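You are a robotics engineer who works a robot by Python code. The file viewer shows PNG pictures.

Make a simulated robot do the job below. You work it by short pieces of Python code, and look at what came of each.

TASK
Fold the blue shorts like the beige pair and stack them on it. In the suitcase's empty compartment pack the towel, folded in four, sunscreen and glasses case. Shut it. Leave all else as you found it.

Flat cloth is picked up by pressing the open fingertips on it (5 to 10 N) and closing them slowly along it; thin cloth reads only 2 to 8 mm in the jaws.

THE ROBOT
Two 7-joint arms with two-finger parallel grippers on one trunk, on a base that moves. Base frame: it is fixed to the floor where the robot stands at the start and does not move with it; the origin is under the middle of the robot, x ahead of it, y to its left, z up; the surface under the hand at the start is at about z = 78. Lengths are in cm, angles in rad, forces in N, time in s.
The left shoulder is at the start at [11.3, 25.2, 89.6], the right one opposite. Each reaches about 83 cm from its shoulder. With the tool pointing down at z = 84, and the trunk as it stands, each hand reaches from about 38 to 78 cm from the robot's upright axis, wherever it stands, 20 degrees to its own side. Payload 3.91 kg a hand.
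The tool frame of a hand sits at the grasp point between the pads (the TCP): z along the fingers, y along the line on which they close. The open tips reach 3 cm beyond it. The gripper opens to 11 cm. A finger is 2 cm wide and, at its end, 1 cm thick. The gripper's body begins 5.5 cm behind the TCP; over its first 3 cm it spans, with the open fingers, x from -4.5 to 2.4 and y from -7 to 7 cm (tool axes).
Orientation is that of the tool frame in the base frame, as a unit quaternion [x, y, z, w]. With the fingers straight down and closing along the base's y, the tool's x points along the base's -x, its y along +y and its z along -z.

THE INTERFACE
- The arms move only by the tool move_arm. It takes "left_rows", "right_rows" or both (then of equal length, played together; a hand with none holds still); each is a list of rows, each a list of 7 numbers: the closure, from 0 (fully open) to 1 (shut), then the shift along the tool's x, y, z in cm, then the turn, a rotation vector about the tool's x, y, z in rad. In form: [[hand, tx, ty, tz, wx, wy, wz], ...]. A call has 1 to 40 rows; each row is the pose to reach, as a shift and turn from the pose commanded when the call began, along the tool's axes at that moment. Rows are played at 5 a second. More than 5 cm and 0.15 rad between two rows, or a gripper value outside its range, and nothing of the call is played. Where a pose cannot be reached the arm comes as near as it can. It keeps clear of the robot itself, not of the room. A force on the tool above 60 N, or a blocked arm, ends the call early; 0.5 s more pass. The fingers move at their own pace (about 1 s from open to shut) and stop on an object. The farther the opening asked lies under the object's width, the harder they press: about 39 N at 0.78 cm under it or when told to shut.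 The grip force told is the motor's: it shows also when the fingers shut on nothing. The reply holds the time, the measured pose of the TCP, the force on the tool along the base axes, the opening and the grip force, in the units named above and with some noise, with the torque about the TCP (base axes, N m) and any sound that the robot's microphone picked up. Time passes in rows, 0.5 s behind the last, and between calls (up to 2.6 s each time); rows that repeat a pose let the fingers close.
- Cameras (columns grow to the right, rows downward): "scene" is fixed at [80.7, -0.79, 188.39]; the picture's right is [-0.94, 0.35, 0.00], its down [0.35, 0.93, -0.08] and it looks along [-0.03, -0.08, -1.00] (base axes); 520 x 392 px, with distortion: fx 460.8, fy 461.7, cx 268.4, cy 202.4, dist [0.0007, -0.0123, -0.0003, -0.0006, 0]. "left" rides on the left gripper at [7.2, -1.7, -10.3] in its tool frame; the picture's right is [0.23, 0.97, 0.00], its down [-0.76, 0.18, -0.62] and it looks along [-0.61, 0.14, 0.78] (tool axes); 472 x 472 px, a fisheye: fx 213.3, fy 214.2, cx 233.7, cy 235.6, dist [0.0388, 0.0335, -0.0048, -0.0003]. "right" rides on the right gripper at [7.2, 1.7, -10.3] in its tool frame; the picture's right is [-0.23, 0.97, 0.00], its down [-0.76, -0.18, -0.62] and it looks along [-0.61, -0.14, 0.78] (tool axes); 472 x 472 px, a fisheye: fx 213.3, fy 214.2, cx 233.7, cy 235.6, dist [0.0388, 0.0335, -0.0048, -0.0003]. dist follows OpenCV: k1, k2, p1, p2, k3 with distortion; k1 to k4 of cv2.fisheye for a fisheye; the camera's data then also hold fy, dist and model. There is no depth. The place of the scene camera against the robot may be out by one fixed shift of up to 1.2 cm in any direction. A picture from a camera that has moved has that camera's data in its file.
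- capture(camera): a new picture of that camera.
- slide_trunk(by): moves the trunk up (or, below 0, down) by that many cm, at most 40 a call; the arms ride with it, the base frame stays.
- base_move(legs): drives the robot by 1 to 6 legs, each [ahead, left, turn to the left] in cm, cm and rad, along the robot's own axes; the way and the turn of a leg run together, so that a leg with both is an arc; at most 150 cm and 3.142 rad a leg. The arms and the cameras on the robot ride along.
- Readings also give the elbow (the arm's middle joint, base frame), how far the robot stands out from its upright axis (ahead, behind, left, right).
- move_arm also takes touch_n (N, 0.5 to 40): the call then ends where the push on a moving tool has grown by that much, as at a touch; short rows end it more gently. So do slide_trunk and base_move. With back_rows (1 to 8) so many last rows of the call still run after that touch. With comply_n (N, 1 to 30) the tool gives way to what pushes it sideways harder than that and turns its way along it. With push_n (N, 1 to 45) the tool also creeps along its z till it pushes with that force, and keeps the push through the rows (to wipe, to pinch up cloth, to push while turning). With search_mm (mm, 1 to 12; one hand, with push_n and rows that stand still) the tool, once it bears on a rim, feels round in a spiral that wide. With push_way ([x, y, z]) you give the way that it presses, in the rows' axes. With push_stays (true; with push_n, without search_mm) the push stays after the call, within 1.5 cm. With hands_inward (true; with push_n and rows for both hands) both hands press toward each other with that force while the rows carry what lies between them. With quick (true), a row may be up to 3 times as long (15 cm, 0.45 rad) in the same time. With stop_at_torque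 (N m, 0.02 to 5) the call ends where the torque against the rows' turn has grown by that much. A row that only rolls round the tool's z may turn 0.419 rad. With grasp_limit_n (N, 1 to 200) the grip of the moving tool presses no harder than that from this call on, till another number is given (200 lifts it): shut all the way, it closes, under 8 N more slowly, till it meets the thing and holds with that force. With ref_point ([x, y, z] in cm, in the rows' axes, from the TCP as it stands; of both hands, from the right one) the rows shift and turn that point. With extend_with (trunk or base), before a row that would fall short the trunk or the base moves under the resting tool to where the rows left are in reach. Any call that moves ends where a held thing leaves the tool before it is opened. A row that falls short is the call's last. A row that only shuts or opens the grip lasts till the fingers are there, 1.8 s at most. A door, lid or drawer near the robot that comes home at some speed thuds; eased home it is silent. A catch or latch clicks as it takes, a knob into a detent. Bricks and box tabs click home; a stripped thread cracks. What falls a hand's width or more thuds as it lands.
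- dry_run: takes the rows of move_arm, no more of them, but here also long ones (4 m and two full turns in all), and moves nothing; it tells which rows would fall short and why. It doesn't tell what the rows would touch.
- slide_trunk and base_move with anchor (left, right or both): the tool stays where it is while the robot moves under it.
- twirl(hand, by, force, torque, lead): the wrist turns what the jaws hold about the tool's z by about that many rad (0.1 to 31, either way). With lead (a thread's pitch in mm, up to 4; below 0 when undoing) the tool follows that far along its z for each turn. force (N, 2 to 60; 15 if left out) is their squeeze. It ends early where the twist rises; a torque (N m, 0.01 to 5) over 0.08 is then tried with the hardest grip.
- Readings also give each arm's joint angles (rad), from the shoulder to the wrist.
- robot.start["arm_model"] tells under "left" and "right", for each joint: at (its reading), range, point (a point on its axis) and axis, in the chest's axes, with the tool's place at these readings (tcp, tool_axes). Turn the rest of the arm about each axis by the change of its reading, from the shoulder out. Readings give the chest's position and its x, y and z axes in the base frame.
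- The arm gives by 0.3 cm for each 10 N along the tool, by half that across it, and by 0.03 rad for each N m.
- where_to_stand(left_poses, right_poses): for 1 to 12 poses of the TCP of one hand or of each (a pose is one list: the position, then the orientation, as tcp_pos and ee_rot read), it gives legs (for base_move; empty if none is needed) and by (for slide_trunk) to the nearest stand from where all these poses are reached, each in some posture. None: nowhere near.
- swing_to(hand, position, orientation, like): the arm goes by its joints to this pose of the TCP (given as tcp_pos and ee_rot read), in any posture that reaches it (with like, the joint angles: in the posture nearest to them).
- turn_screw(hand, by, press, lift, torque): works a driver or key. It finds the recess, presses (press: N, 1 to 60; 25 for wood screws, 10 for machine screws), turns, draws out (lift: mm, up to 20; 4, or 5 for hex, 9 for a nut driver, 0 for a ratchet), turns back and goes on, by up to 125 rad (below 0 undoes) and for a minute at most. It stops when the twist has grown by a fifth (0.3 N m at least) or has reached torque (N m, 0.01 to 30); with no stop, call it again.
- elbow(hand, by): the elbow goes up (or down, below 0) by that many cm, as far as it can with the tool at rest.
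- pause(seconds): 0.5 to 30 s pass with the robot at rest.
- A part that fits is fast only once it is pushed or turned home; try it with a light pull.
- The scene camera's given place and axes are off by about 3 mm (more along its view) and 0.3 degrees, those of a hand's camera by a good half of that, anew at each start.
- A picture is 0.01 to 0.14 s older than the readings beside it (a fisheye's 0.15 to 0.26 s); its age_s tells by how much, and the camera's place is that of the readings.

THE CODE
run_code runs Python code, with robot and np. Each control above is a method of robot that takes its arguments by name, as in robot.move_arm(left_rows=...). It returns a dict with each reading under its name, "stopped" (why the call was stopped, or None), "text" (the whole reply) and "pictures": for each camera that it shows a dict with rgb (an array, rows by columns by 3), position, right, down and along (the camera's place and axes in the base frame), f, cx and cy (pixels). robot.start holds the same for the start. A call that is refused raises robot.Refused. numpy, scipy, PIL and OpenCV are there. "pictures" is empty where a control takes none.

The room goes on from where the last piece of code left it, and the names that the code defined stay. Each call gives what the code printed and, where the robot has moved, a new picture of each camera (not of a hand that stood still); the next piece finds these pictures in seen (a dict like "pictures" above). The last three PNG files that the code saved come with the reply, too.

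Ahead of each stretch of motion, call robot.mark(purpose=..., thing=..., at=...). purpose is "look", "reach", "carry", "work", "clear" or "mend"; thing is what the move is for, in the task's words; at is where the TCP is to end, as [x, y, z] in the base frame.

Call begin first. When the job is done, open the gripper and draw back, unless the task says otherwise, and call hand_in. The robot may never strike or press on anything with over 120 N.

Request:
begin()

```text
The code runs in /workdir/runs/start0.
clock: 0.0
left_tcp_pos: [42.95, 45.16, 96.64]
left_ee_rot: [-0.001, 1.0, -0.001, 0.003]
left_wrist_force: [0.0, 0.0, 0.0]
left_moment: [0.0, 0.0, 0.0]
left_width: 11.0
left_finger_force: 0.1
left_joint angles: [0.766, 2.187, 0.258, 1.758, 2.239, -1.705, 0.304]
left_elbow: [13.41, 51.92, 109.51]
right_tcp_pos: [40.86, -29.01, 97.84]
right_ee_rot: [-0.001, 1.0, 0.004, -0.002]
right_wrist_force: [0.0, 0.0, 0.0]
right_moment: [0.0, 0.0, 0.0]
right_width: 11.0
right_finger_force: 0.1
right_joint angles: [2.962, 1.028, -1.478, 1.969, -0.937, 2.011, -2.037]
right_elbow: [26.58, -52.19, 101.99]
trunk travel left (down, up): [-15.9, 35.6]
robot x, y, heading: [-0.13, -0.08, 0.0]
stands out: [48.0, 32.0, 60.0, 59.0]
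chest position: [9.83, -0.01, 90.89]
chest axes: [[0.7497, 0.0, -0.6618], [0.0, 1.0, 0.0], [0.6618, 0.0, 0.7497]]
at 0 s; pictures: scene, right, left
```

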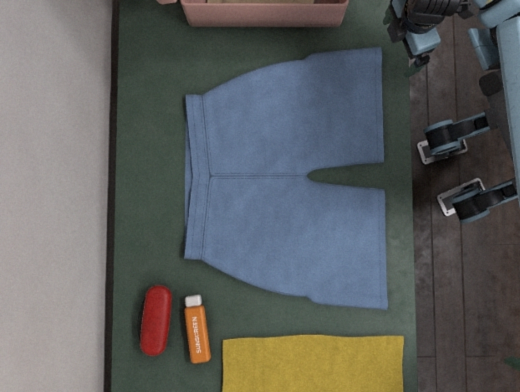

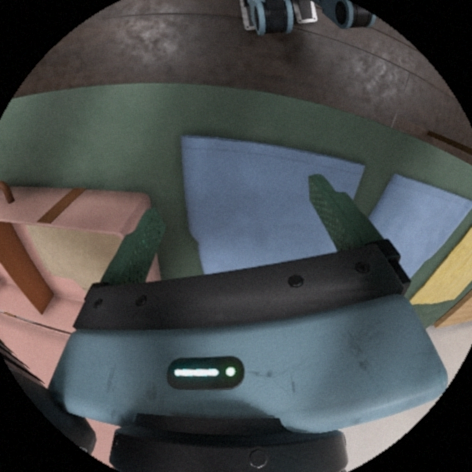

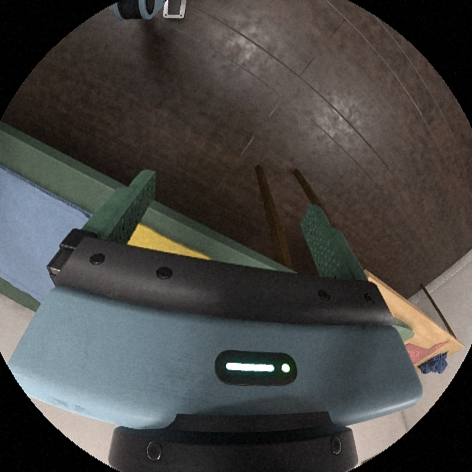

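```python
import numpy as np, cv2, json
from PIL import Image
from scipy.spatial.transform import Rotation as R
print(robot.start.keys())
for k,v in robot.start['pictures'].items():
    print(k,{a:(b if a!='rgb' else b.shape) for a,b in v.items()})
print(robot.start['arm_model'])
print(robot.start['text'])
print([m for m in dir(robot) if not m.startswith('_')])
def save(p,name,s=2,crop=None):
    im=p['rgb'] if isinstance(p,dict) else p
    if crop: im=im[crop[1]:crop[3],crop[0]:crop[2]]
    im=cv2.resize(np.ascontiguousarray(im),None,fx=s,fy=s,interpolation=cv2.INTER_CUBIC)
    Image.fromarray(im).save(name)
P0=robot.start['pictures']
save(P0['scene'],'s.png',2.5);save(P0['left'],'l.png',2);save(P0['right'],'r.png',2)
```

```text
dict_keys(['stopped', 'text', 'clock', 'left_tcp_pos', 'left_ee_rot', 'left_wrist_force', 'left_moment', 'left_width', 'left_finger_force', 'left_joint angles', 'left_elbow', 'right_tcp_pos', 'right_ee_rot', 'right_wrist_force', 'right_moment', 'right_width', 'right_finger_force', 'right_joint angles', 'right_elbow', 'trunk travel left (down, up)', 'robot x, y, heading', 'stands out', 'chest position', 'chest axes', 'pictures', 'arm_model'])
scene {'position': array([ 80.7 ,  -0.79, 188.39]), 'right': array([-0.9377,  0.3475,  0.    ]), 'down': array([ 0.3463,  0.9344, -0.0841]), 'along': array([-0.0292, -0.0789, -0.9965]), 'f': 460.8, 'cx': 268.4, 'cy': 202.4, 'fy': 461.7, 'dist': array([ 0.0007, -0.0123, -0.0003, -0.0006,  0.    ]), 'model': 'radial', 'age_s': 0.087, 'rgb': (392, 520, 3)}
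right {'position': array([ 33.67, -27.54, 108.19]), 'right': array([0.2253, 0.9743, 0.0074]), 'down': array([ 0.7643, -0.1814,  0.6188]), 'along': array([ 0.6042, -0.1337, -0.7855]), 'f': 213.3, 'cx': 233.7, 'cy': 235.6, 'fy': 214.2, 'dist': array([ 0.0388,  0.0335, -0.0048, -0.0003]), 'model': 'fisheye', 'age_s': 0.224, 'rgb': (472, 472, 3)}
left {'position': array([ 35.68,  43.46, 106.88]), 'right': array([-0.2283,  0.9736, -0.0031]), 'down': array([0.7583, 0.1798, 0.6266]), 'along': array([ 0.6106,  0.1407, -0.7793]), 'f': 213.3, 'cx': 233.7, 'cy': 235.6, 'fy': 214.2, 'dist': array([ 0.0388,  0.0335, -0.0048, -0.0003]), 'model': 'fisheye', 'age_s': 0.182, 'rgb': (472, 472, 3)}
{'left': {'at': [0.76672, 2.18602, 0.25813, 1.75667, 2.23873, -1.70588, 0.30439], 'range': [[-1.15192, 2.96706], [-0.40143, 2.56563], [-2.56563, 2.56563], [0.03491, 2.51327], [-2.86234, 2.86234], [-2.00713, 2.00713], [-3.00197, 3.00197]], 'point': [[2.0, 18.2, 0.0], [2.0, 25.2, 0.0], [-2.0, 33.35, 4.15], [-9.67, 51.93, 16.3], [-4.49, 51.35, 25.15], [8.38, 45.17, 40.4], [12.04, 45.16, 36.3]], 'axis': [[0.0, -1.0, 0.0], [0.7202, 0.0, 0.6937], [0.4004, -0.8166, -0.4157], [0.7316, 0.5581, -0.3915], [-0.6162, 0.2958, -0.7299], [-0.2243, -0.9543, -0.1974], [-0.6651, 0.0018, 0.7467]], 'slides': [False, False, False, False, False, False, False], 'tcp': [21.02, 45.14, 26.21], 'tool_axes': [[-0.7467, -0.001, -0.6651], [0.0005, 1.0, -0.002], [0.6651, -0.0018, -0.7467]]}, 'right': {'at': [2.96252, 1.02852, -1.47742, 1.96925, -0.93724, 2.00992, -2.03593], 'range': [[-1.15192, 2.96706], [-0.40143, 2.56563], [-2.56563, 2.56563], [0.03491, 2.51327], [-2.86234, 2.86234], [-2.00713, 2.00713], [-3.00197, 3.00197]], 'point': [[2.0, -18.2, 0.0], [2.0, -25.2, 0.0], [2.92, -33.75, 5.07], [5.24, -52.16, 19.47], [5.76,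 -46.01, 27.69], [6.18, -29.17, 40.04], [9.8, -29.13, 35.91]], 'axis': [[0.0, -1.0, 0.0], [0.984, 0.0, -0.1782], [0.092, -0.8565, 0.5079], [-0.9939, -0.0481, 0.0989], [0.0198, 0.806, 0.5916], [-0.6756, 0.447, -0.5863], [0.6587, 0.0086, -0.7524]], 'slides': [False, False, False, False, False, False, False], 'tcp': [18.69, -29.01, 25.75], 'tool_axes': [[-0.7524, -0.0017, -0.6587], [-0.007, 1.0, 0.0053], [0.6587, 0.0086, -0.7524]]}}
clock: 0.0
left_tcp_pos: [42.95, 45.16, 96.64]
left_ee_rot: [-0.001, 1.0, -0.001, 0.003]
left_wrist_force: [0.0, 0.0, 0.0]
left_moment: [0.0, 0.0, 0.0]
left_width: 11.0
left_finger_force: 0.1
left_joint angles: [0.766, 2.187, 0.258, 1.758, 2.239, -1.705, 0.304]
left_elbow: [13.41, 51.92, 109.51]
right_tcp_pos: [40.86, -29.01, 97.84]
right_ee_rot: [-0.001, 1.0, 0.004, -0.002]
right_wrist_force: [0.0, 0.0, 0.0]
right_moment: [0.0, 0.0, 0.0]
right_width: 11.0
right_finger_force: 0.1
right_joint angles: [2.962, 1.028, -1.478, 1.969, -0.937, 2.011, -2.037]
right_elbow: [26.58, -52.19, 101.99]
trunk travel left (down, up): [-15.9, 35.6]
robot x, y, heading: [-0.13, -0.08, 0.0]
stands out: [48.0, 32.0, 60.0, 59.0]
chest position: [9.83, -0.01, 90.89]
chest axes: [[0.7497, 0.0, -0.6618], [0.0, 1.0, 0.0], [0.6618, 0.0, 0.7497]]
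['Refused', 'start']
at 0 s; pictures: s.png, l.png, r.png
```

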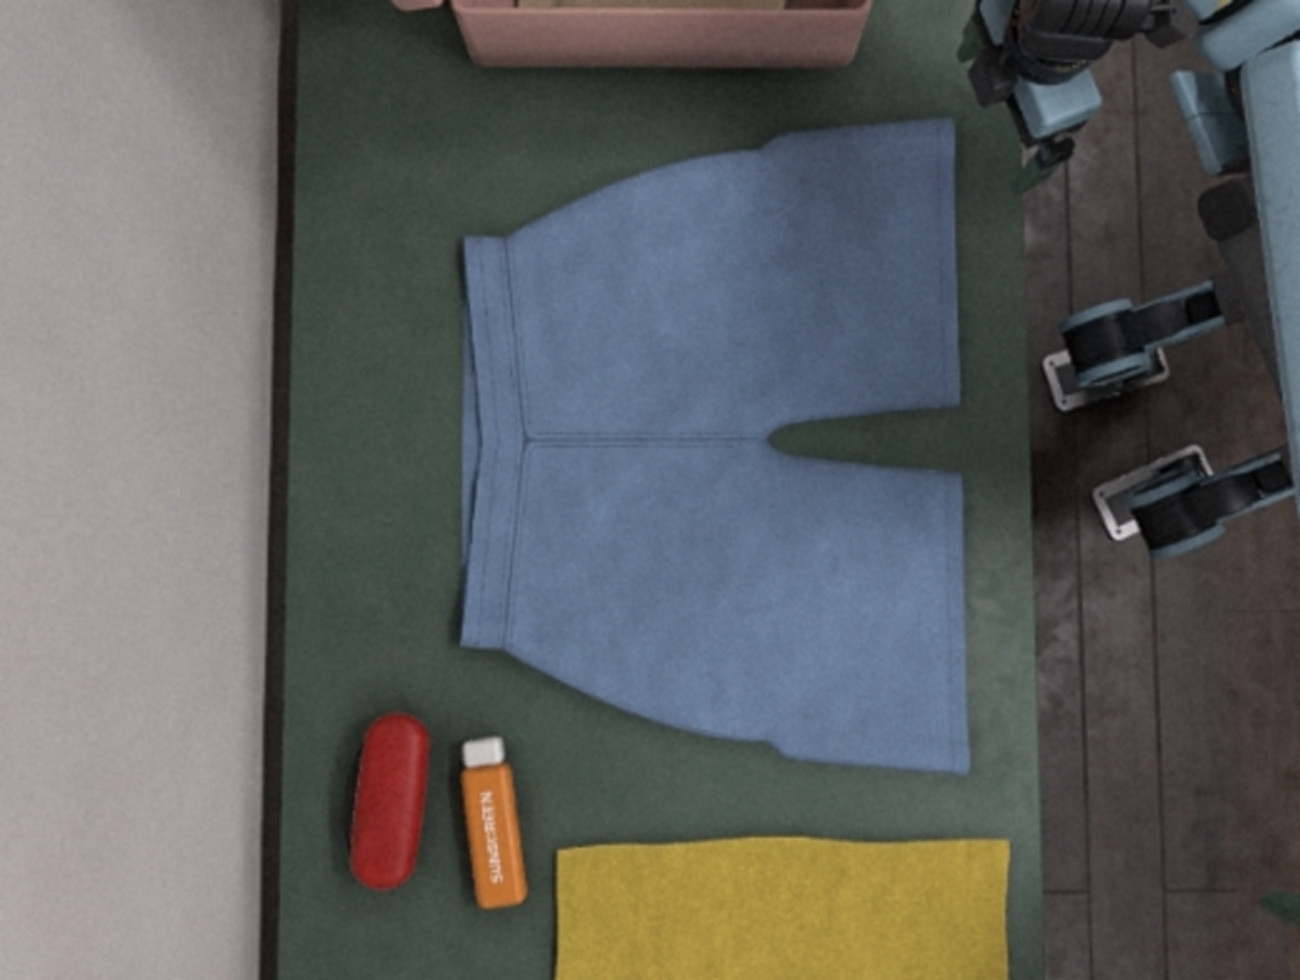

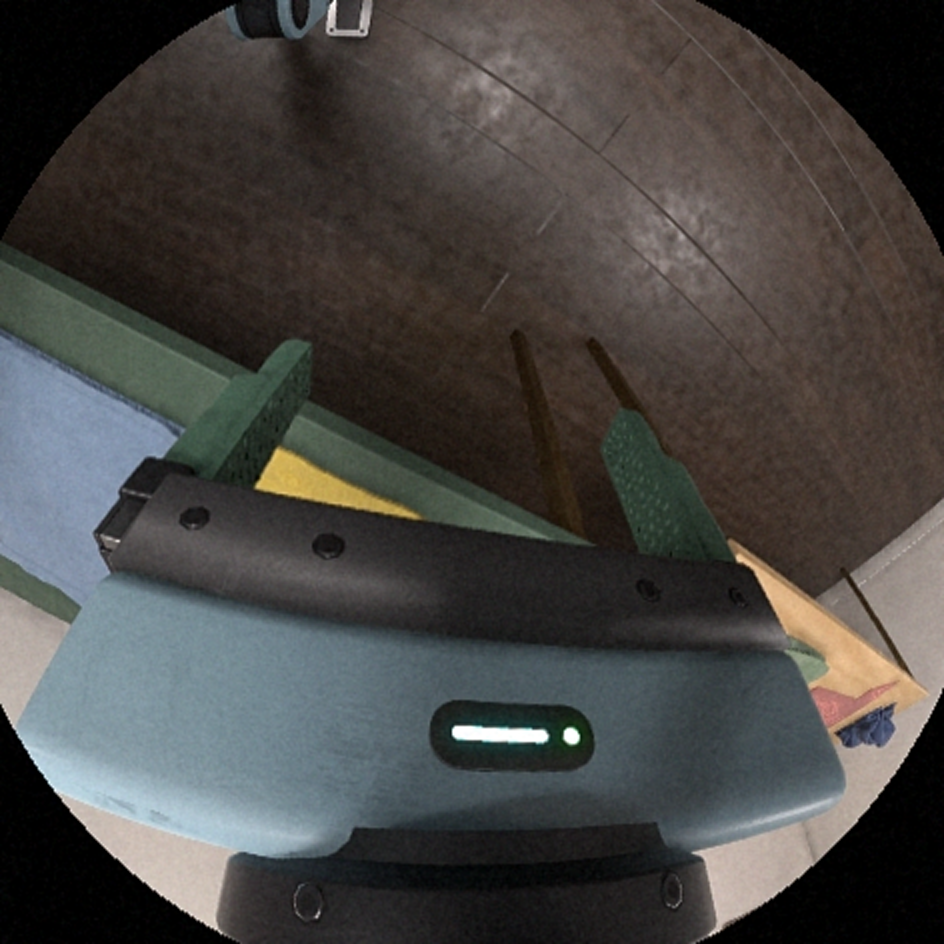

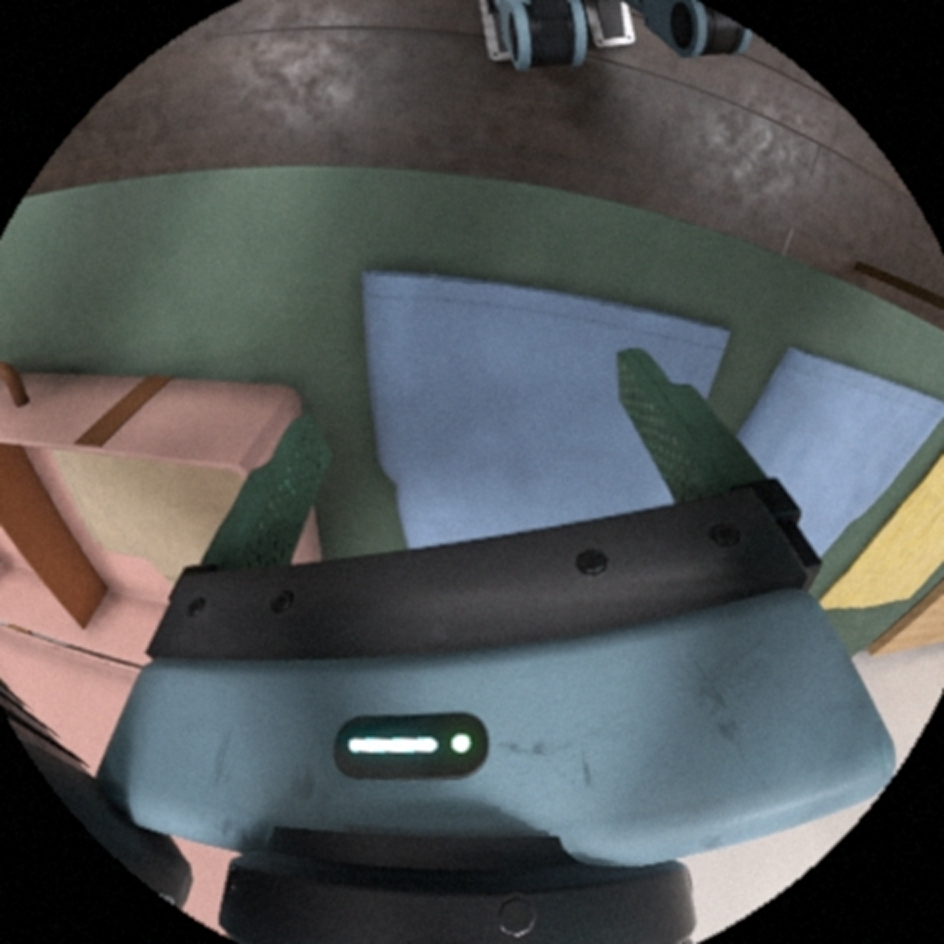

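```python
def Kmat(p): return np.array([[p['f'],0,p['cx']],[0,p['fy'],p['cy']],[0,0,1.]])
def Rc(p): return np.stack([p['right'],p['down'],p['along']],1)
def ray(p,uv):
    uv=np.array(uv,float).reshape(-1,1,2)
    if p['model']=='fisheye':
        x=(uv[:,0,0]-p['cx'])/p['f'];y=(uv[:,0,1]-p['cy'])/p['fy'];td=np.hypot(x,y);k=p['dist']
        t=td.copy()
        for _ in range(30):
            f=t*(1+k[0]*t**2+k[1]*t**4+k[2]*t**6+k[3]*t**8)-td
            d=1+3*k[0]*t**2+5*k[1]*t**4+7*k[2]*t**6+9*k[3]*t**8
            t-=f/d
        s=np.sin(t)/np.maximum(td,1e-9)
        d=np.stack([x*s,y*s,np.cos(t)],1)
    else:
        n=cv2.undistortPoints(uv,Kmat(p),np.array(p['dist']))[:,0]
        d=np.c_[n,np.ones(len(n))];d/=np.linalg.norm(d,axis=1)[:,None]
    return d@Rc(p).T
def hit(p,uv,z):
    d=ray(p,uv);o=np.array(p['position']);t=(z-o[2])/d[:,2]
    return o+d*t[:,None]
def proj(p,X):
    X=np.array(X,float).reshape(-1,3);c=(X-p['position'])@Rc(p)
    if p['model']=='fisheye':
        r=np.hypot(c[:,0],c[:,1]);t=np.arctan2(r,c[:,2]);k=p['dist']
        td=t*(1+k[0]*t**2+k[1]*t**4+k[2]*t**6+k[3]*t**8)
        td=np.where(t>1.6,10,td)
        s=td/np.maximum(r,1e-9)
        return np.stack([p['cx']+p['f']*c[:,0]*s,p['cy']+p['fy']*c[:,1]*s],1)
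    x=c[:,0]/c[:,2];y=c[:,1]/c[:,2];k1,k2,p1,p2,k3=p['dist'];r2=x*x+y*y
    f=1+k1*r2+k2*r2**2+k3*r2**3
    xd=x*f+2*p1*x*y+p2*(r2+2*x*x);yd=y*f+p1*(r2+2*y*y)+2*p2*x*y
    return np.stack([p['cx']+p['f']*xd,p['cy']+p['fy']*yd],1)
def tri(obs):
    A=np.zeros((3,3));b=np.zeros(3);L=[]
    for p,uv in obs:
        d=ray(p,uv)[0];o=np.array(p['position']);M=np.eye(3)-np.outer(d,d);A+=M;b+=M@o;L.append((M,o))
    X=np.linalg.solve(A,b)
    return X,[round(float(np.linalg.norm(M@(X-o))),2) for M,o in L]
np.set_printoptions(precision=2,suppress=True,linewidth=160)
S=P0['scene'];Rr=P0['right'];Ll=P0['left']
def s25(x,y): return ((x+.5)/2.5-.5,(y+.5)/2.5-.5)
def s2(x,y): return ((x+.5)/2-.5,(y+.5)/2-.5)
print(tri([(S,s25(953,119)),(Rr,s2(363,271))]))
print(tri([(S,s25(960,404)),(Rr,s2(730,331))]))
print(tri([(S,s25(962,473)),(Rr,s2(792,348))]))
print(tri([(S,s25(1009,840)),(Ll,s2(279,447))]))
e=hit(S,[s25(1024,230),s25(1042,970),s25(297,10),s25(277,970)],78);print(e)
print(np.degrees(np.arctan2(*(e[1]-e[0])[[0,1]])),np.degrees(np.arctan2(*(e[3]-e[2])[[0,1]])))
```

```text
(array([ 37.91, -35.92,  77.76]), [0.05, 0.05])
(array([47.75, -9.05, 78.16]), [0.15, 0.15])
(array([50.02, -2.68, 78.41]), [0.24, 0.24])
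(array([58.98, 31.41, 78.05]), [0.62, 0.62])
[[ 35.57 -23.02  78.  ]
 [ 60.14  42.99  78.  ]
 [ 95.26 -69.08  78.  ]
 [126.91  18.21  78.  ]]
20.415552265338924 19.926097677177907
at 0 s; pictures: none, as the robot has not moved
```

```python
A=np.radians(-20.3)
RT=R.from_euler('z',A).as_matrix()   # columns: u (away), v (left), z
def T2B(x): return np.array(x,float)@RT.T
def B2T(x): return np.array(x,float)@RT
def top(p,name,z=78,ur=(30,120),vr=(-90,90),s=7,grid=10,pts=None,ret=False):
    us=np.arange(ur[1],ur[0],-1/s);vs=np.arange(vr[1],vr[0],-1/s)
    V,U=np.meshgrid(vs,us)
    X=T2B(np.stack([U.ravel(),V.ravel(),np.full(U.size,z)],1))
    uv=proj(p,X).astype(np.float32)
    im=cv2.remap(np.ascontiguousarray(p['rgb']),uv[:,0].reshape(U.shape),uv[:,1].reshape(U.shape),cv2.INTER_CUBIC)
    if ret: return im,U,V
    if grid:
        ov=im.copy()
        for u in range(int(np.ceil(ur[0]/grid))*grid,int(ur[1])+1,grid):
            y=int(round((ur[1]-u)*s));cv2.line(ov,(0,y),(im.shape[1],y),(255,255,255),1)
        for v in range(int(np.ceil(vr[0]/grid))*grid,int(vr[1])+1,grid):
            x=int(round((vr[1]-v)*s));cv2.line(ov,(x,0),(x,im.shape[0]),(255,255,255),1)
        im=cv2.addWeighted(im,.75,ov,.25,0)
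        for u in range(int(np.ceil(ur[0]/grid))*grid,int(ur[1])+1,grid):
            y=int(round((ur[1]-u)*s));cv2.putText(im,str(u),(2,y-2),0,.45,(255,255,0),1)
        for v in range(int(np.ceil(vr[0]/grid))*grid,int(vr[1])+1,grid):
            x=int(round((vr[1]-v)*s));cv2.putText(im,str(v),(x+2,12),0,.45,(255,255,0),1)
    if pts is not None:
        for q in pts: cv2.circle(im,(int(round((vr[1]-q[1])*s)),int(round((ur[1]-q[0])*s))),3,(255,0,255),-1)
    Image.fromarray(im).save(name)
top(S,'s.png',vr=(-50,70),s=10)
top(Rr,'r.png',vr=(-100,80),ur=(20,130))
top(Ll,'l.png',vr=(-20,160),ur=(20,130))
print(B2T(robot.start['left_tcp_pos']),B2T(robot.start['right_tcp_pos']))
```

```text
[24.61 57.26 96.64] [ 48.39 -13.03  97.84]
at 0 s; pictures: s.png, r.png, l.png
```

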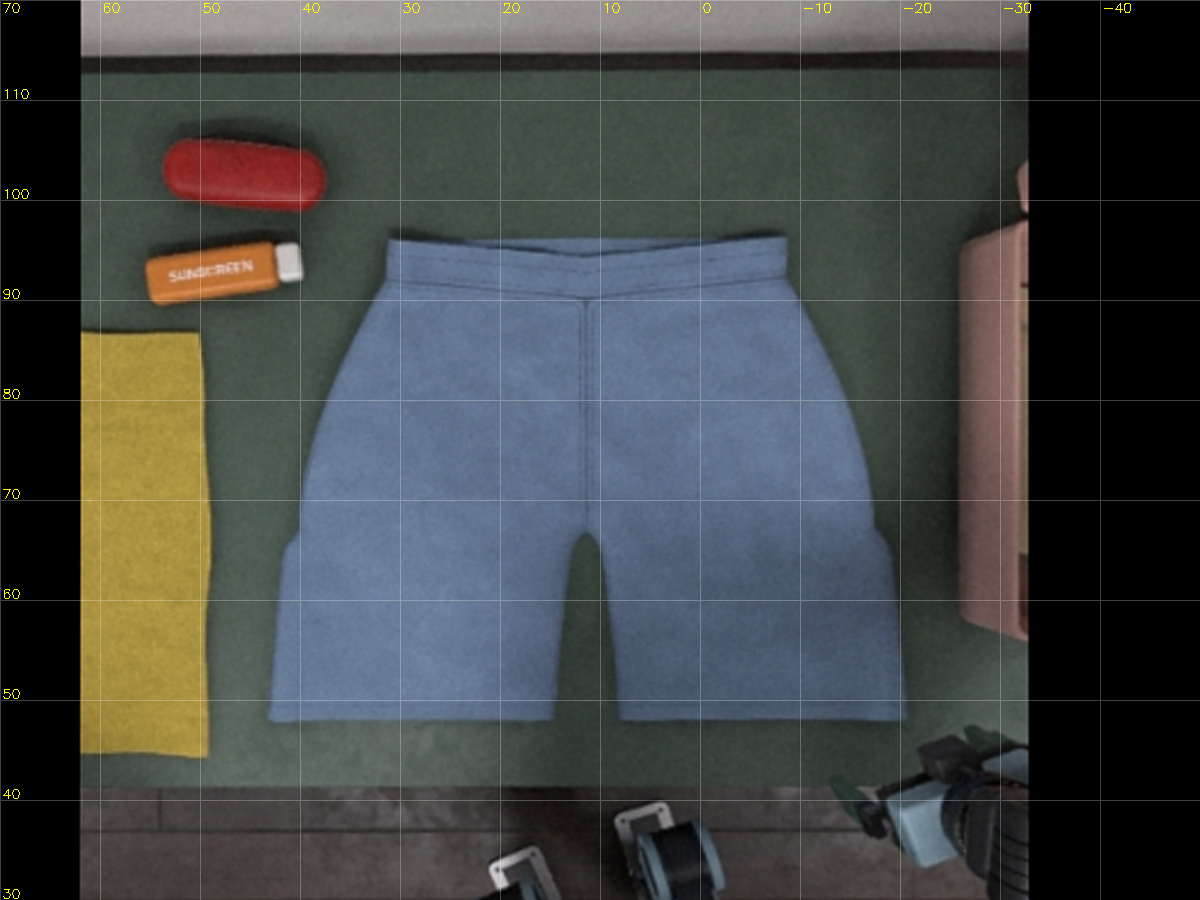

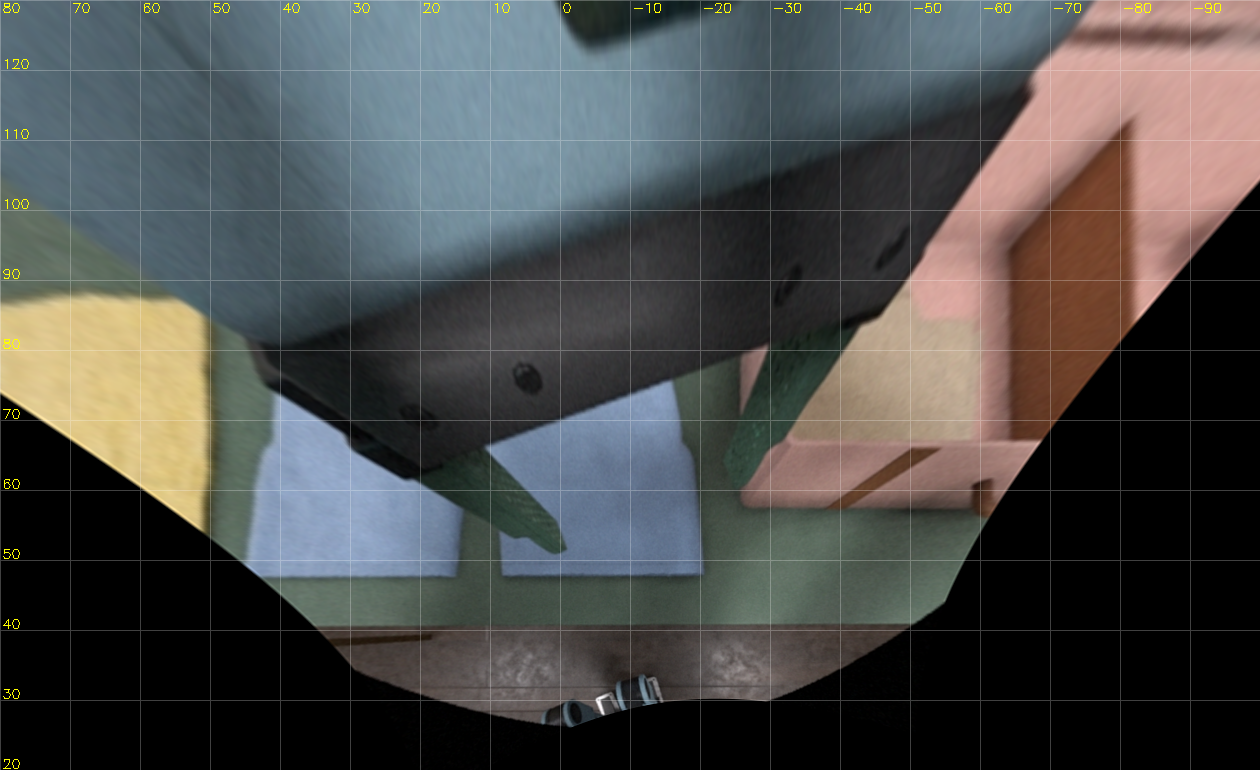

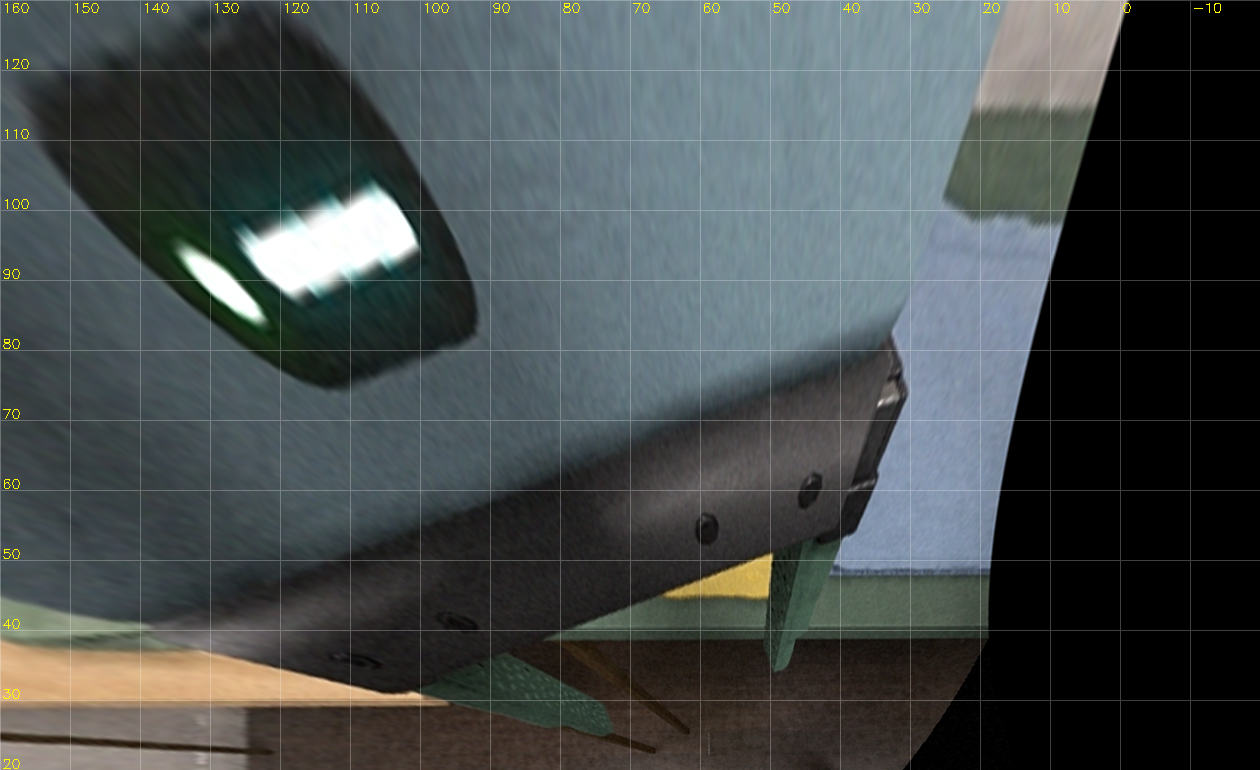

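```python
from scipy.spatial.transform import Slerp
RD=np.diag([-1.,1,-1])
def ori(yaw=0,tilt=0,roll=0,spin=0):
    # table frame, degrees: tilt>0 fingers point ahead (along yaw), roll>0 fingers point left, spin about the tool axis (ccw from above)
    return (R.from_euler('z',yaw,degrees=True)*R.from_euler('y',-tilt,degrees=True)*R.from_euler('x',roll,degrees=True)*R.from_euler('z',spin,degrees=True)).as_matrix()@RD
ST=dict(robot.start); GR={'left':0.,'right':0.}; LOG=[]
def upd(r):
    for k,v in r.items():
        if k not in('pictures',): ST[k]=v
    LOG.append(r); return r
def pose(h): return B2T(ST[h+'_tcp_pos']), RT.T@R.from_quat(ST[h+'_ee_rot']).as_matrix()
def basepose():
    x,y,t=ST['robot x, y, heading'];q=B2T([x,y,0]);return np.array([q[0],q[1],np.degrees(t-A)])
def show(r=None):
    if r is not None: print('stopped:',r.get('stopped'),'clock',r.get('clock'))
    for h in('left','right'):
        p,M=pose(h)
        print(h,'T',p,'z',M[:,2],'y',M[:,1],'F',B2T(ST[h+'_wrist_force']),'w',ST[h+'_width'],'g',ST[h+'_finger_force'],'q',np.array(ST[h+'_joint angles']),'elb',B2T(ST[h+'_elbow']))
    print('base',basepose(),'chest',B2T(ST['chest position']),'trunk',ST['trunk travel left (down, up)'],'out',ST['stands out'])
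    if r is not None:
        for ln in r['text'].split('\n'):
            if not any(ln.startswith(k) for k in('clock','left_','right_','trunk travel','robot x','stands out','chest ')): print('  >',ln)
def torows(h,seq,start=None):
    p0,M0=start if start is not None else pose(h)
    return [[float(np.clip(g,0,1))]+[float(a) for a in M0.T@(np.array(p)-p0)]+[float(a) for a in R.from_matrix(M0.T@M).as_rotvec()] for p,M,g in seq]
def ease(n,k=0.25):
    t=np.linspace(0,1,2001);v=np.minimum(1,np.minimum(t,1-t)/k+0.12);s=np.cumsum(v);s=(s-s[0])/(s[-1]-s[0])
    return np.interp(np.arange(1,n+1)/n,t,s)
def curve(wps,rnd=5.0):
    # wps: list of (p,M,g); dense path with rounded corners. returns P,Ms,G,cost
    P=[np.array(w[0],float) for w in wps];n=len(P)
    seg=[max(np.linalg.norm(P[i+1]-P[i]),R.from_matrix(wps[i][1].T@wps[i+1][1]).magnitude()*33,1e-3) for i in range(n-1)]
    s=np.r_[0,np.cumsum(seg)];ss=np.linspace(0,s[-1],801)
    Q=np.stack([np.interp(ss,s,[p[k] for p in P]) for k in range(3)],1)
    for i in range(1,n-1):
        d=min(rnd,seg[i-1]*.5,seg[i]*.5)
        if d<=0: continue
        a=P[i]+(P[i-1]-P[i])*d/seg[i-1];b=P[i]+(P[i+1]-P[i])*d/seg[i]
        m=(ss>s[i]-d)&(ss<s[i]+d);t=((ss[m]-s[i]+d)/(2*d))[:,None]
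        Q[m]=(1-t)**2*a+2*t*(1-t)*P[i]+t**2*b
    Ms=Slerp(s,R.from_matrix([w[1] for w in wps]))(np.clip(ss,0,s[-1])).as_matrix()
    G=np.interp(ss,s,[w[2] for w in wps])
    return Q,Ms,G,s[-1]
def sample(c,n,k=0.25):
    idx=np.round(ease(n,k)*800).astype(int)
    return [(c[0][i],c[1][i],c[2][i]) for i in idx]
def plan(wl=None,wr=None,step=4.0,rnd=5.0,k=0.25,n=None):
    cs={}
    for h,w in(('left',wl),('right',wr)):
        if w is not None:
            p,M=pose(h);cs[h]=curve([(p,M,GR[h])]+list(w),rnd)
    if n is None: n=max(2,int(np.ceil(max(c[3] for c in cs.values())/step/(1-k*.78))))
    return {h:sample(c,n,k) for h,c in cs.items()}
def run(seqs,dry=False,**kw):
    a={h+'_rows':torows(h,s) for h,s in seqs.items()}
    if dry:
        r=robot.dry_run(**a);print(r['text'] if isinstance(r,dict) else r);return r
    r=robot.move_arm(**a,**kw);upd(r)
    for h,s in seqs.items(): GR[h]=s[-1][2]
    return r
def mark(purpose,thing,atT): robot.mark(purpose=purpose,thing=thing,at=[round(float(a),1) for a in T2B(atT)])
show()
sq=plan(wr=[([56,-24,108],ori(0,0),0),([76,-45,110],ori(-10,8),0)])
print(len(sq['right']));run(sq,dry=True)
```

```text
left T [24.61 57.26 96.64] z [ 0.01  0.   -1.  ] y [-0.35  0.94 -0.  ] F [0. 0. 0.] w 11.0 g 0.1 q [ 0.77  2.19  0.26  1.76  2.24 -1.71  0.3 ] elb [ -5.44  53.35 109.51]
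right T [ 48.39 -13.03  97.84] z [-0.01  0.01 -1.  ] y [-0.35  0.94  0.01] F [0. 0. 0.] w 11.0 g 0.1 q [ 2.96  1.03 -1.48  1.97 -0.94  2.01 -2.04] elb [ 43.04 -39.73 101.99]
base [-0.09 -0.12 20.3 ] chest [ 9.22  3.4  90.89] trunk [-15.9, 35.6] out [48.0, 32.0, 60.0, 59.0]
15
right hand would fall short: row 1, 2, 3, 4, 5, 6, 7, 8, 9, 10, 11, 12, 13, 14, 15 (row 1: joint 1, 6 at its end (1 is at the shoulder); short by 0.9 cm and 0.017 rad; no clear posture reaches the last pose from here; it does with the base 7.1 cm ahead and -7.1 to the left and the trunk moved by 15.0; with extend_with the robot looks for a place from which the rows are in reach)
at 0 s; pictures: scene
```

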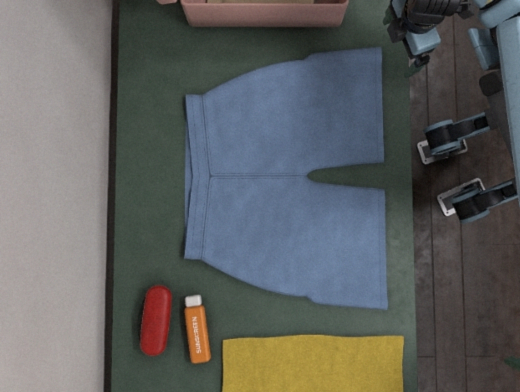

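```python
from scipy.optimize import least_squares
AM=robot.start['arm_model']
def chestT(st=None):
    st=st or ST
    return B2T(st['chest position']), RT.T@np.array(st['chest axes']).T
def rod(a,t):
    K=np.array([[0,-a[2],a[1]],[a[2],0,-a[0]],[-a[1],a[0],0]]);return np.eye(3)+np.sin(t)*K+(1-np.cos(t))*K@K
AMn={h:dict(at=np.array(m['at']),rg=np.array(m['range']),pt=np.array(m['point']),ax=np.array(m['axis'])/np.linalg.norm(m['axis'],axis=1)[:,None],tcp=np.array(m['tcp']),ta=R.from_matrix(np.array(m['tool_axes']).T).as_matrix()) for h,m in AM.items()}
def fk(h,q,ch=None,full=False):
    m=AMn[h];c,C=ch or chestT();M=C.copy();t=c.copy();pts=[];axs=[]
    for i in range(7):
        pts.append(M@m['pt'][i]+t);axs.append(M@m['ax'][i])
        Ri=rod(m['ax'][i],q[i]-m['at'][i]);t=t+M@(m['pt'][i]-Ri@m['pt'][i]);M=M@Ri
    p=M@m['tcp']+t;Mt=M@m['ta']
    return (p,Mt,np.array(pts),np.array(axs)) if full else (p,Mt)
for h in('left','right'):
    p,M,pts,ax=fk(h,ST[h+'_joint angles'],full=True);print(p,pose(h)[0],M[:,2],M[:,1]);print(pts)
def wts(L=None,Rr_=None):
    f=lambda ps:[[float(a) for a in T2B(p)]+[float(a) for a in R.from_matrix(RT@M).as_quat()] for p,M in ps]
    kw={}
    if L: kw['left_poses']=f(L)
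    if Rr_: kw['right_poses']=f(Rr_)
    r=robot.where_to_stand(**kw);print(r['text']);return r
r=wts(None,[([76,-45,110],ori(-10,8))])
r=wts([([94,29,81],ori()),([94,-6,81],ori())],[([51,40,81],ori()),([51,-18,81],ori())])
r=wts([([51,40,81],ori()),([51,-18,81],ori())],[([94,29,81],ori()),([94,-6,81],ori())])
print(r.keys())
```

```text
[24.63 57.19 96.6 ] [24.61 57.26 96.64] [ 0.  0. -1.] [-0.35  0.94 -0.  ]
[[  4.31  20.99  89.57]
 [  1.89  27.56  89.57]
 [ -1.17  35.11  95.33]
 [ -5.46  53.32 109.53]
 [  3.89  56.14 112.72]
 [ 24.55  57.18 115.6 ]
 [ 24.58  57.18 110.1 ]]
[ 48.42 -13.04  97.8 ] [ 48.39 -13.03  97.84] [-0.01  0.   -1.  ] [-0.35  0.94  0.01]
[[ 16.94 -13.15  89.57]
 [ 19.37 -19.71  89.57]
 [ 26.14 -26.32  92.76]
 [ 43.1  -39.67 102.02]
 [ 46.44 -31.87 107.83]
 [ 48.57 -13.13 116.79]
 [ 48.53 -13.11 111.3 ]]
legs: [[15.0, -15.0, 0.0]]
by: 10.0
legs: None
by: None
legs: None
by: None
dict_keys(['stopped', 'text', 'legs', 'by', 'pictures'])
at 0 s; pictures: scene
```

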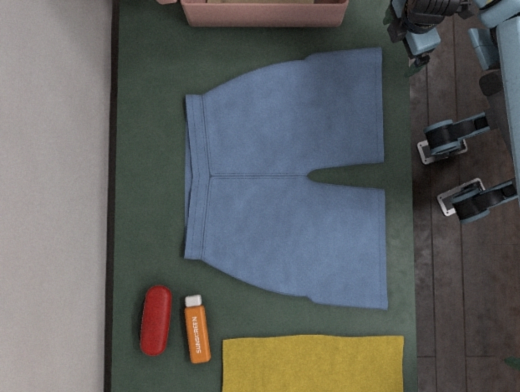

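```python
mark('look','beige pair in the suitcase',[48.4,-13,112])
r=upd(robot.slide_trunk(by=15));show(r);print(ST['chest axes'])
```

```text
stopped: None clock 2.4
left T [ 24.66  57.27 111.57] z [ 0. -0. -1.] y [-0.35  0.94 -0.  ] F [-0.08  0.5   0.3 ] w 11.0 g 0.1 q [ 0.43  2.17  0.42  1.65  2.19 -1.73  0.3 ] elb [ -5.34  53.36 124.  ]
right T [ 48.46 -13.   112.68] z [-0.01  0.01 -1.  ] y [-0.35  0.94  0.01] F [-0.32 -0.01 -0.1 ] w 11.0 g 0.0 q [ 2.77  0.98 -1.49  1.87 -1.01  2.01 -2.1 ] elb [ 41.07 -39.27 117.2 ]
base [-0.09 -0.12 20.3 ] chest [  5.87   2.19 105.83] trunk [-30.9, 20.6] out [48.0, 31.0, 60.0, 58.0]
[[0.8374, 0.0, -0.5466], [0.0, 1.0, 0.0], [0.5466, 0.0, 0.8374]]
at 2 s; pictures: scene, right, left
```

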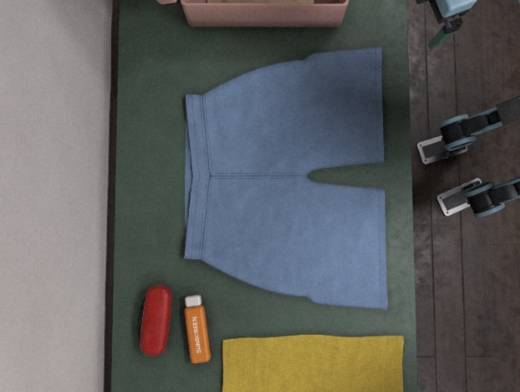

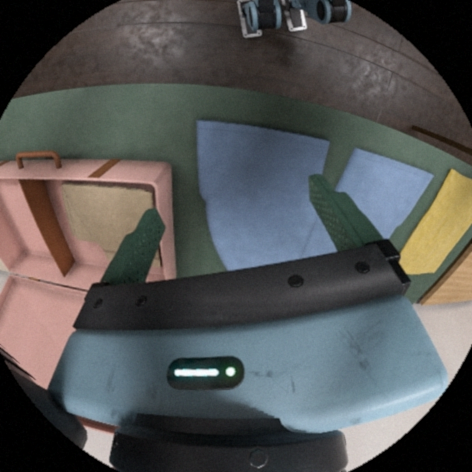

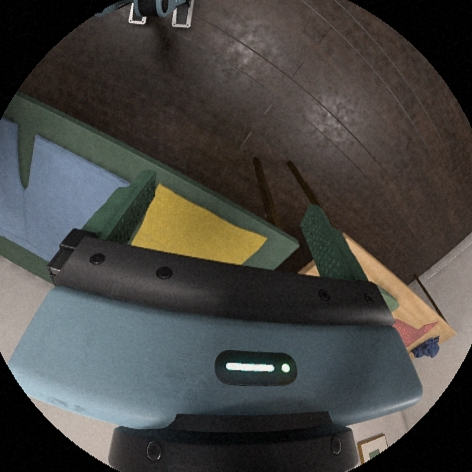

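```python
P1=dict(seen)
def avg(cam,n=6):
    ps=[robot.capture(camera=cam)['pictures'][cam] for _ in range(n)]
    p=dict(ps[-1]);p['rgb']=np.mean([q['rgb'].astype(float) for q in ps],0).round().astype(np.uint8)
    for k in('position','right','down','along'): p[k]=np.mean([q[k] for q in ps],0)
    return p
R1=avg('right');L1=avg('left')
save(R1,'r.png',5,(0,120,220,350))
top(R1,'r2.png',z=81,ur=(45,110),vr=(-95,-15),s=12)
top(L1,'l.png',ur=(20,100),vr=(0,160),s=8)
print(robot.capture(camera='scene')['text'])
```

```text
taken
at 2 s; pictures: r.png, r2.png, l.png
```

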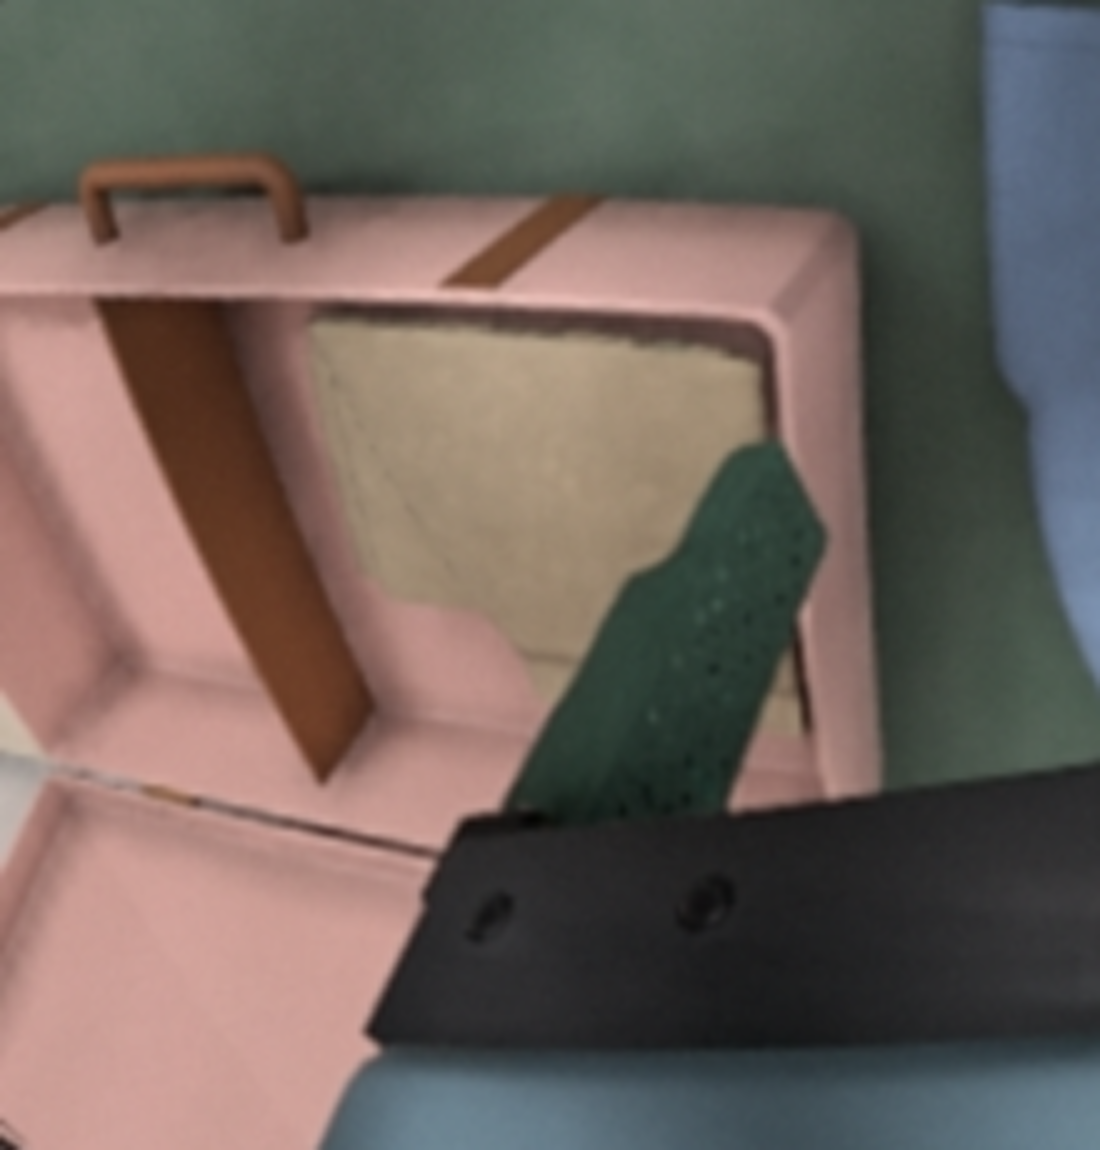

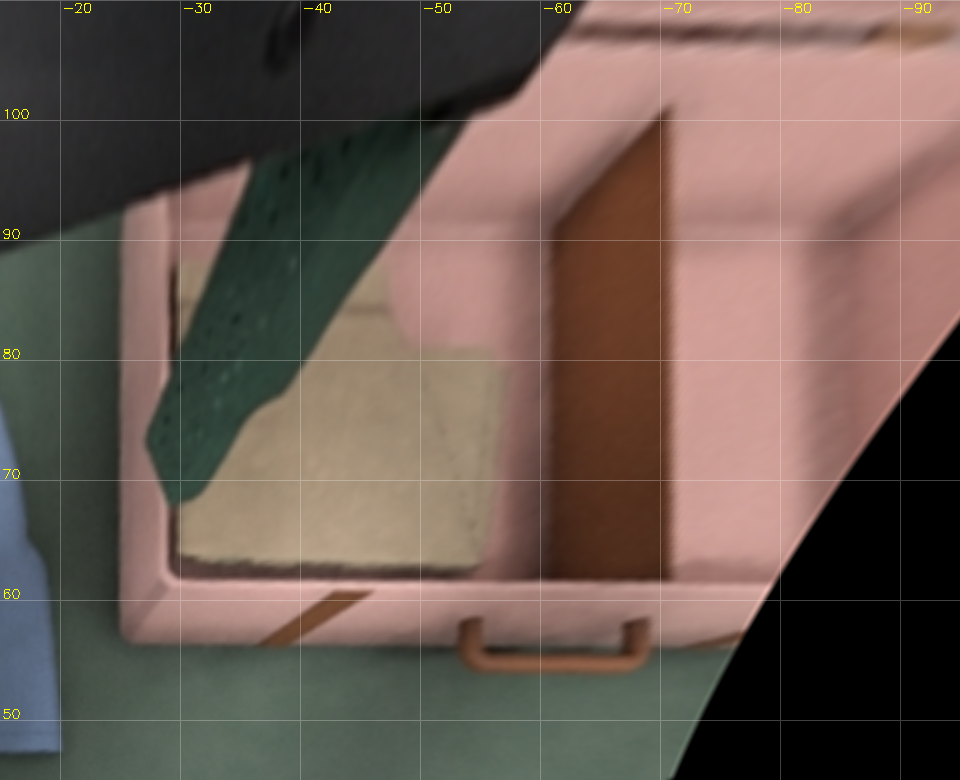

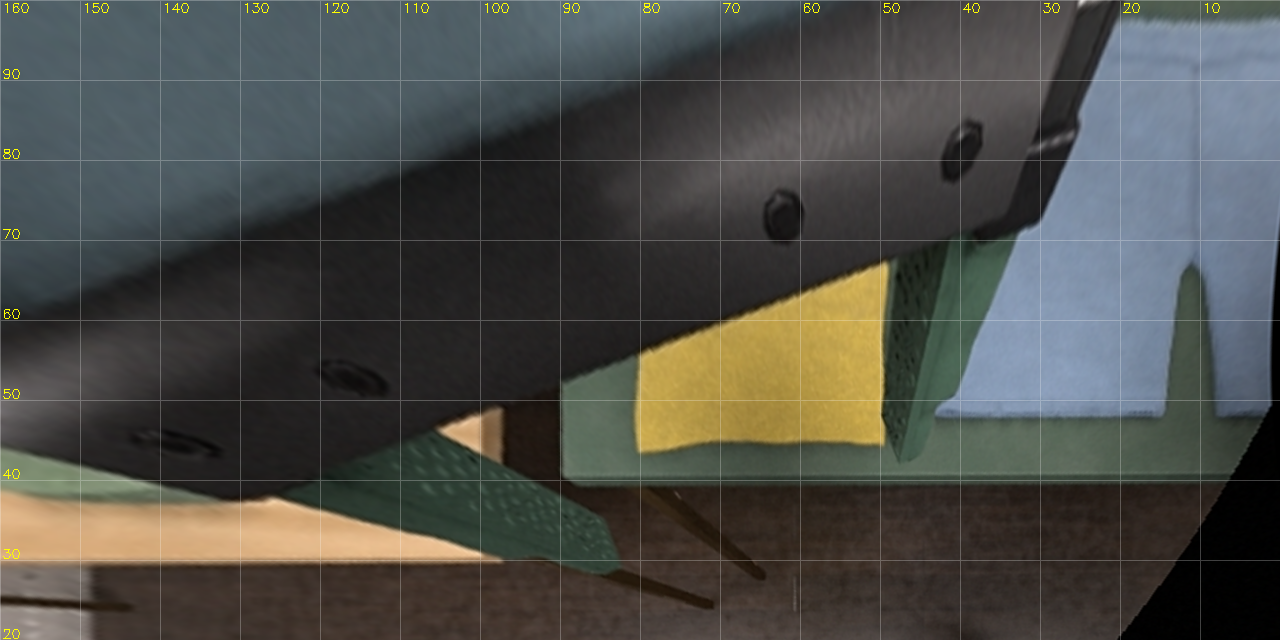

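```python
st0=robot.start;ch0=chestT(st0)
im=cv2.copyMakeBorder(S['rgb'],100,0,0,150,cv2.BORDER_CONSTANT)
im=cv2.resize(im,None,fx=3,fy=3,interpolation=cv2.INTER_CUBIC)
def dot(X,txt):
    uv=proj(S,X)[0];c=(int((uv[0]+.5)*3),int((uv[1]+100.5)*3));cv2.circle(im,c,4,(255,0,0),-1);cv2.putText(im,txt,c,0,.5,(255,255,0),1)
p,M,pts,ax=fk('right',st0['right_joint angles'],ch0,True)
for i,q in enumerate(pts): dot(T2B(q),'j%d'%(i+1))
dot(st0['chest position'],'chest');dot([0,0,0],'0');dot([0,0,30],'30');dot([0,0,60],'60');dot([20,0,78],'20,78');dot([30,0,110],'30,110')
Image.fromarray(im[:,1000:]).save('s.png')
save(L1,'l.png',4,(40,0,300,90));save(R1,'r.png',4,(180,0,420,90))
import inspect
print(robot.dry_run.__doc__)
```

```text
None
at 2 s; pictures: s.png, l.png, r.png
```

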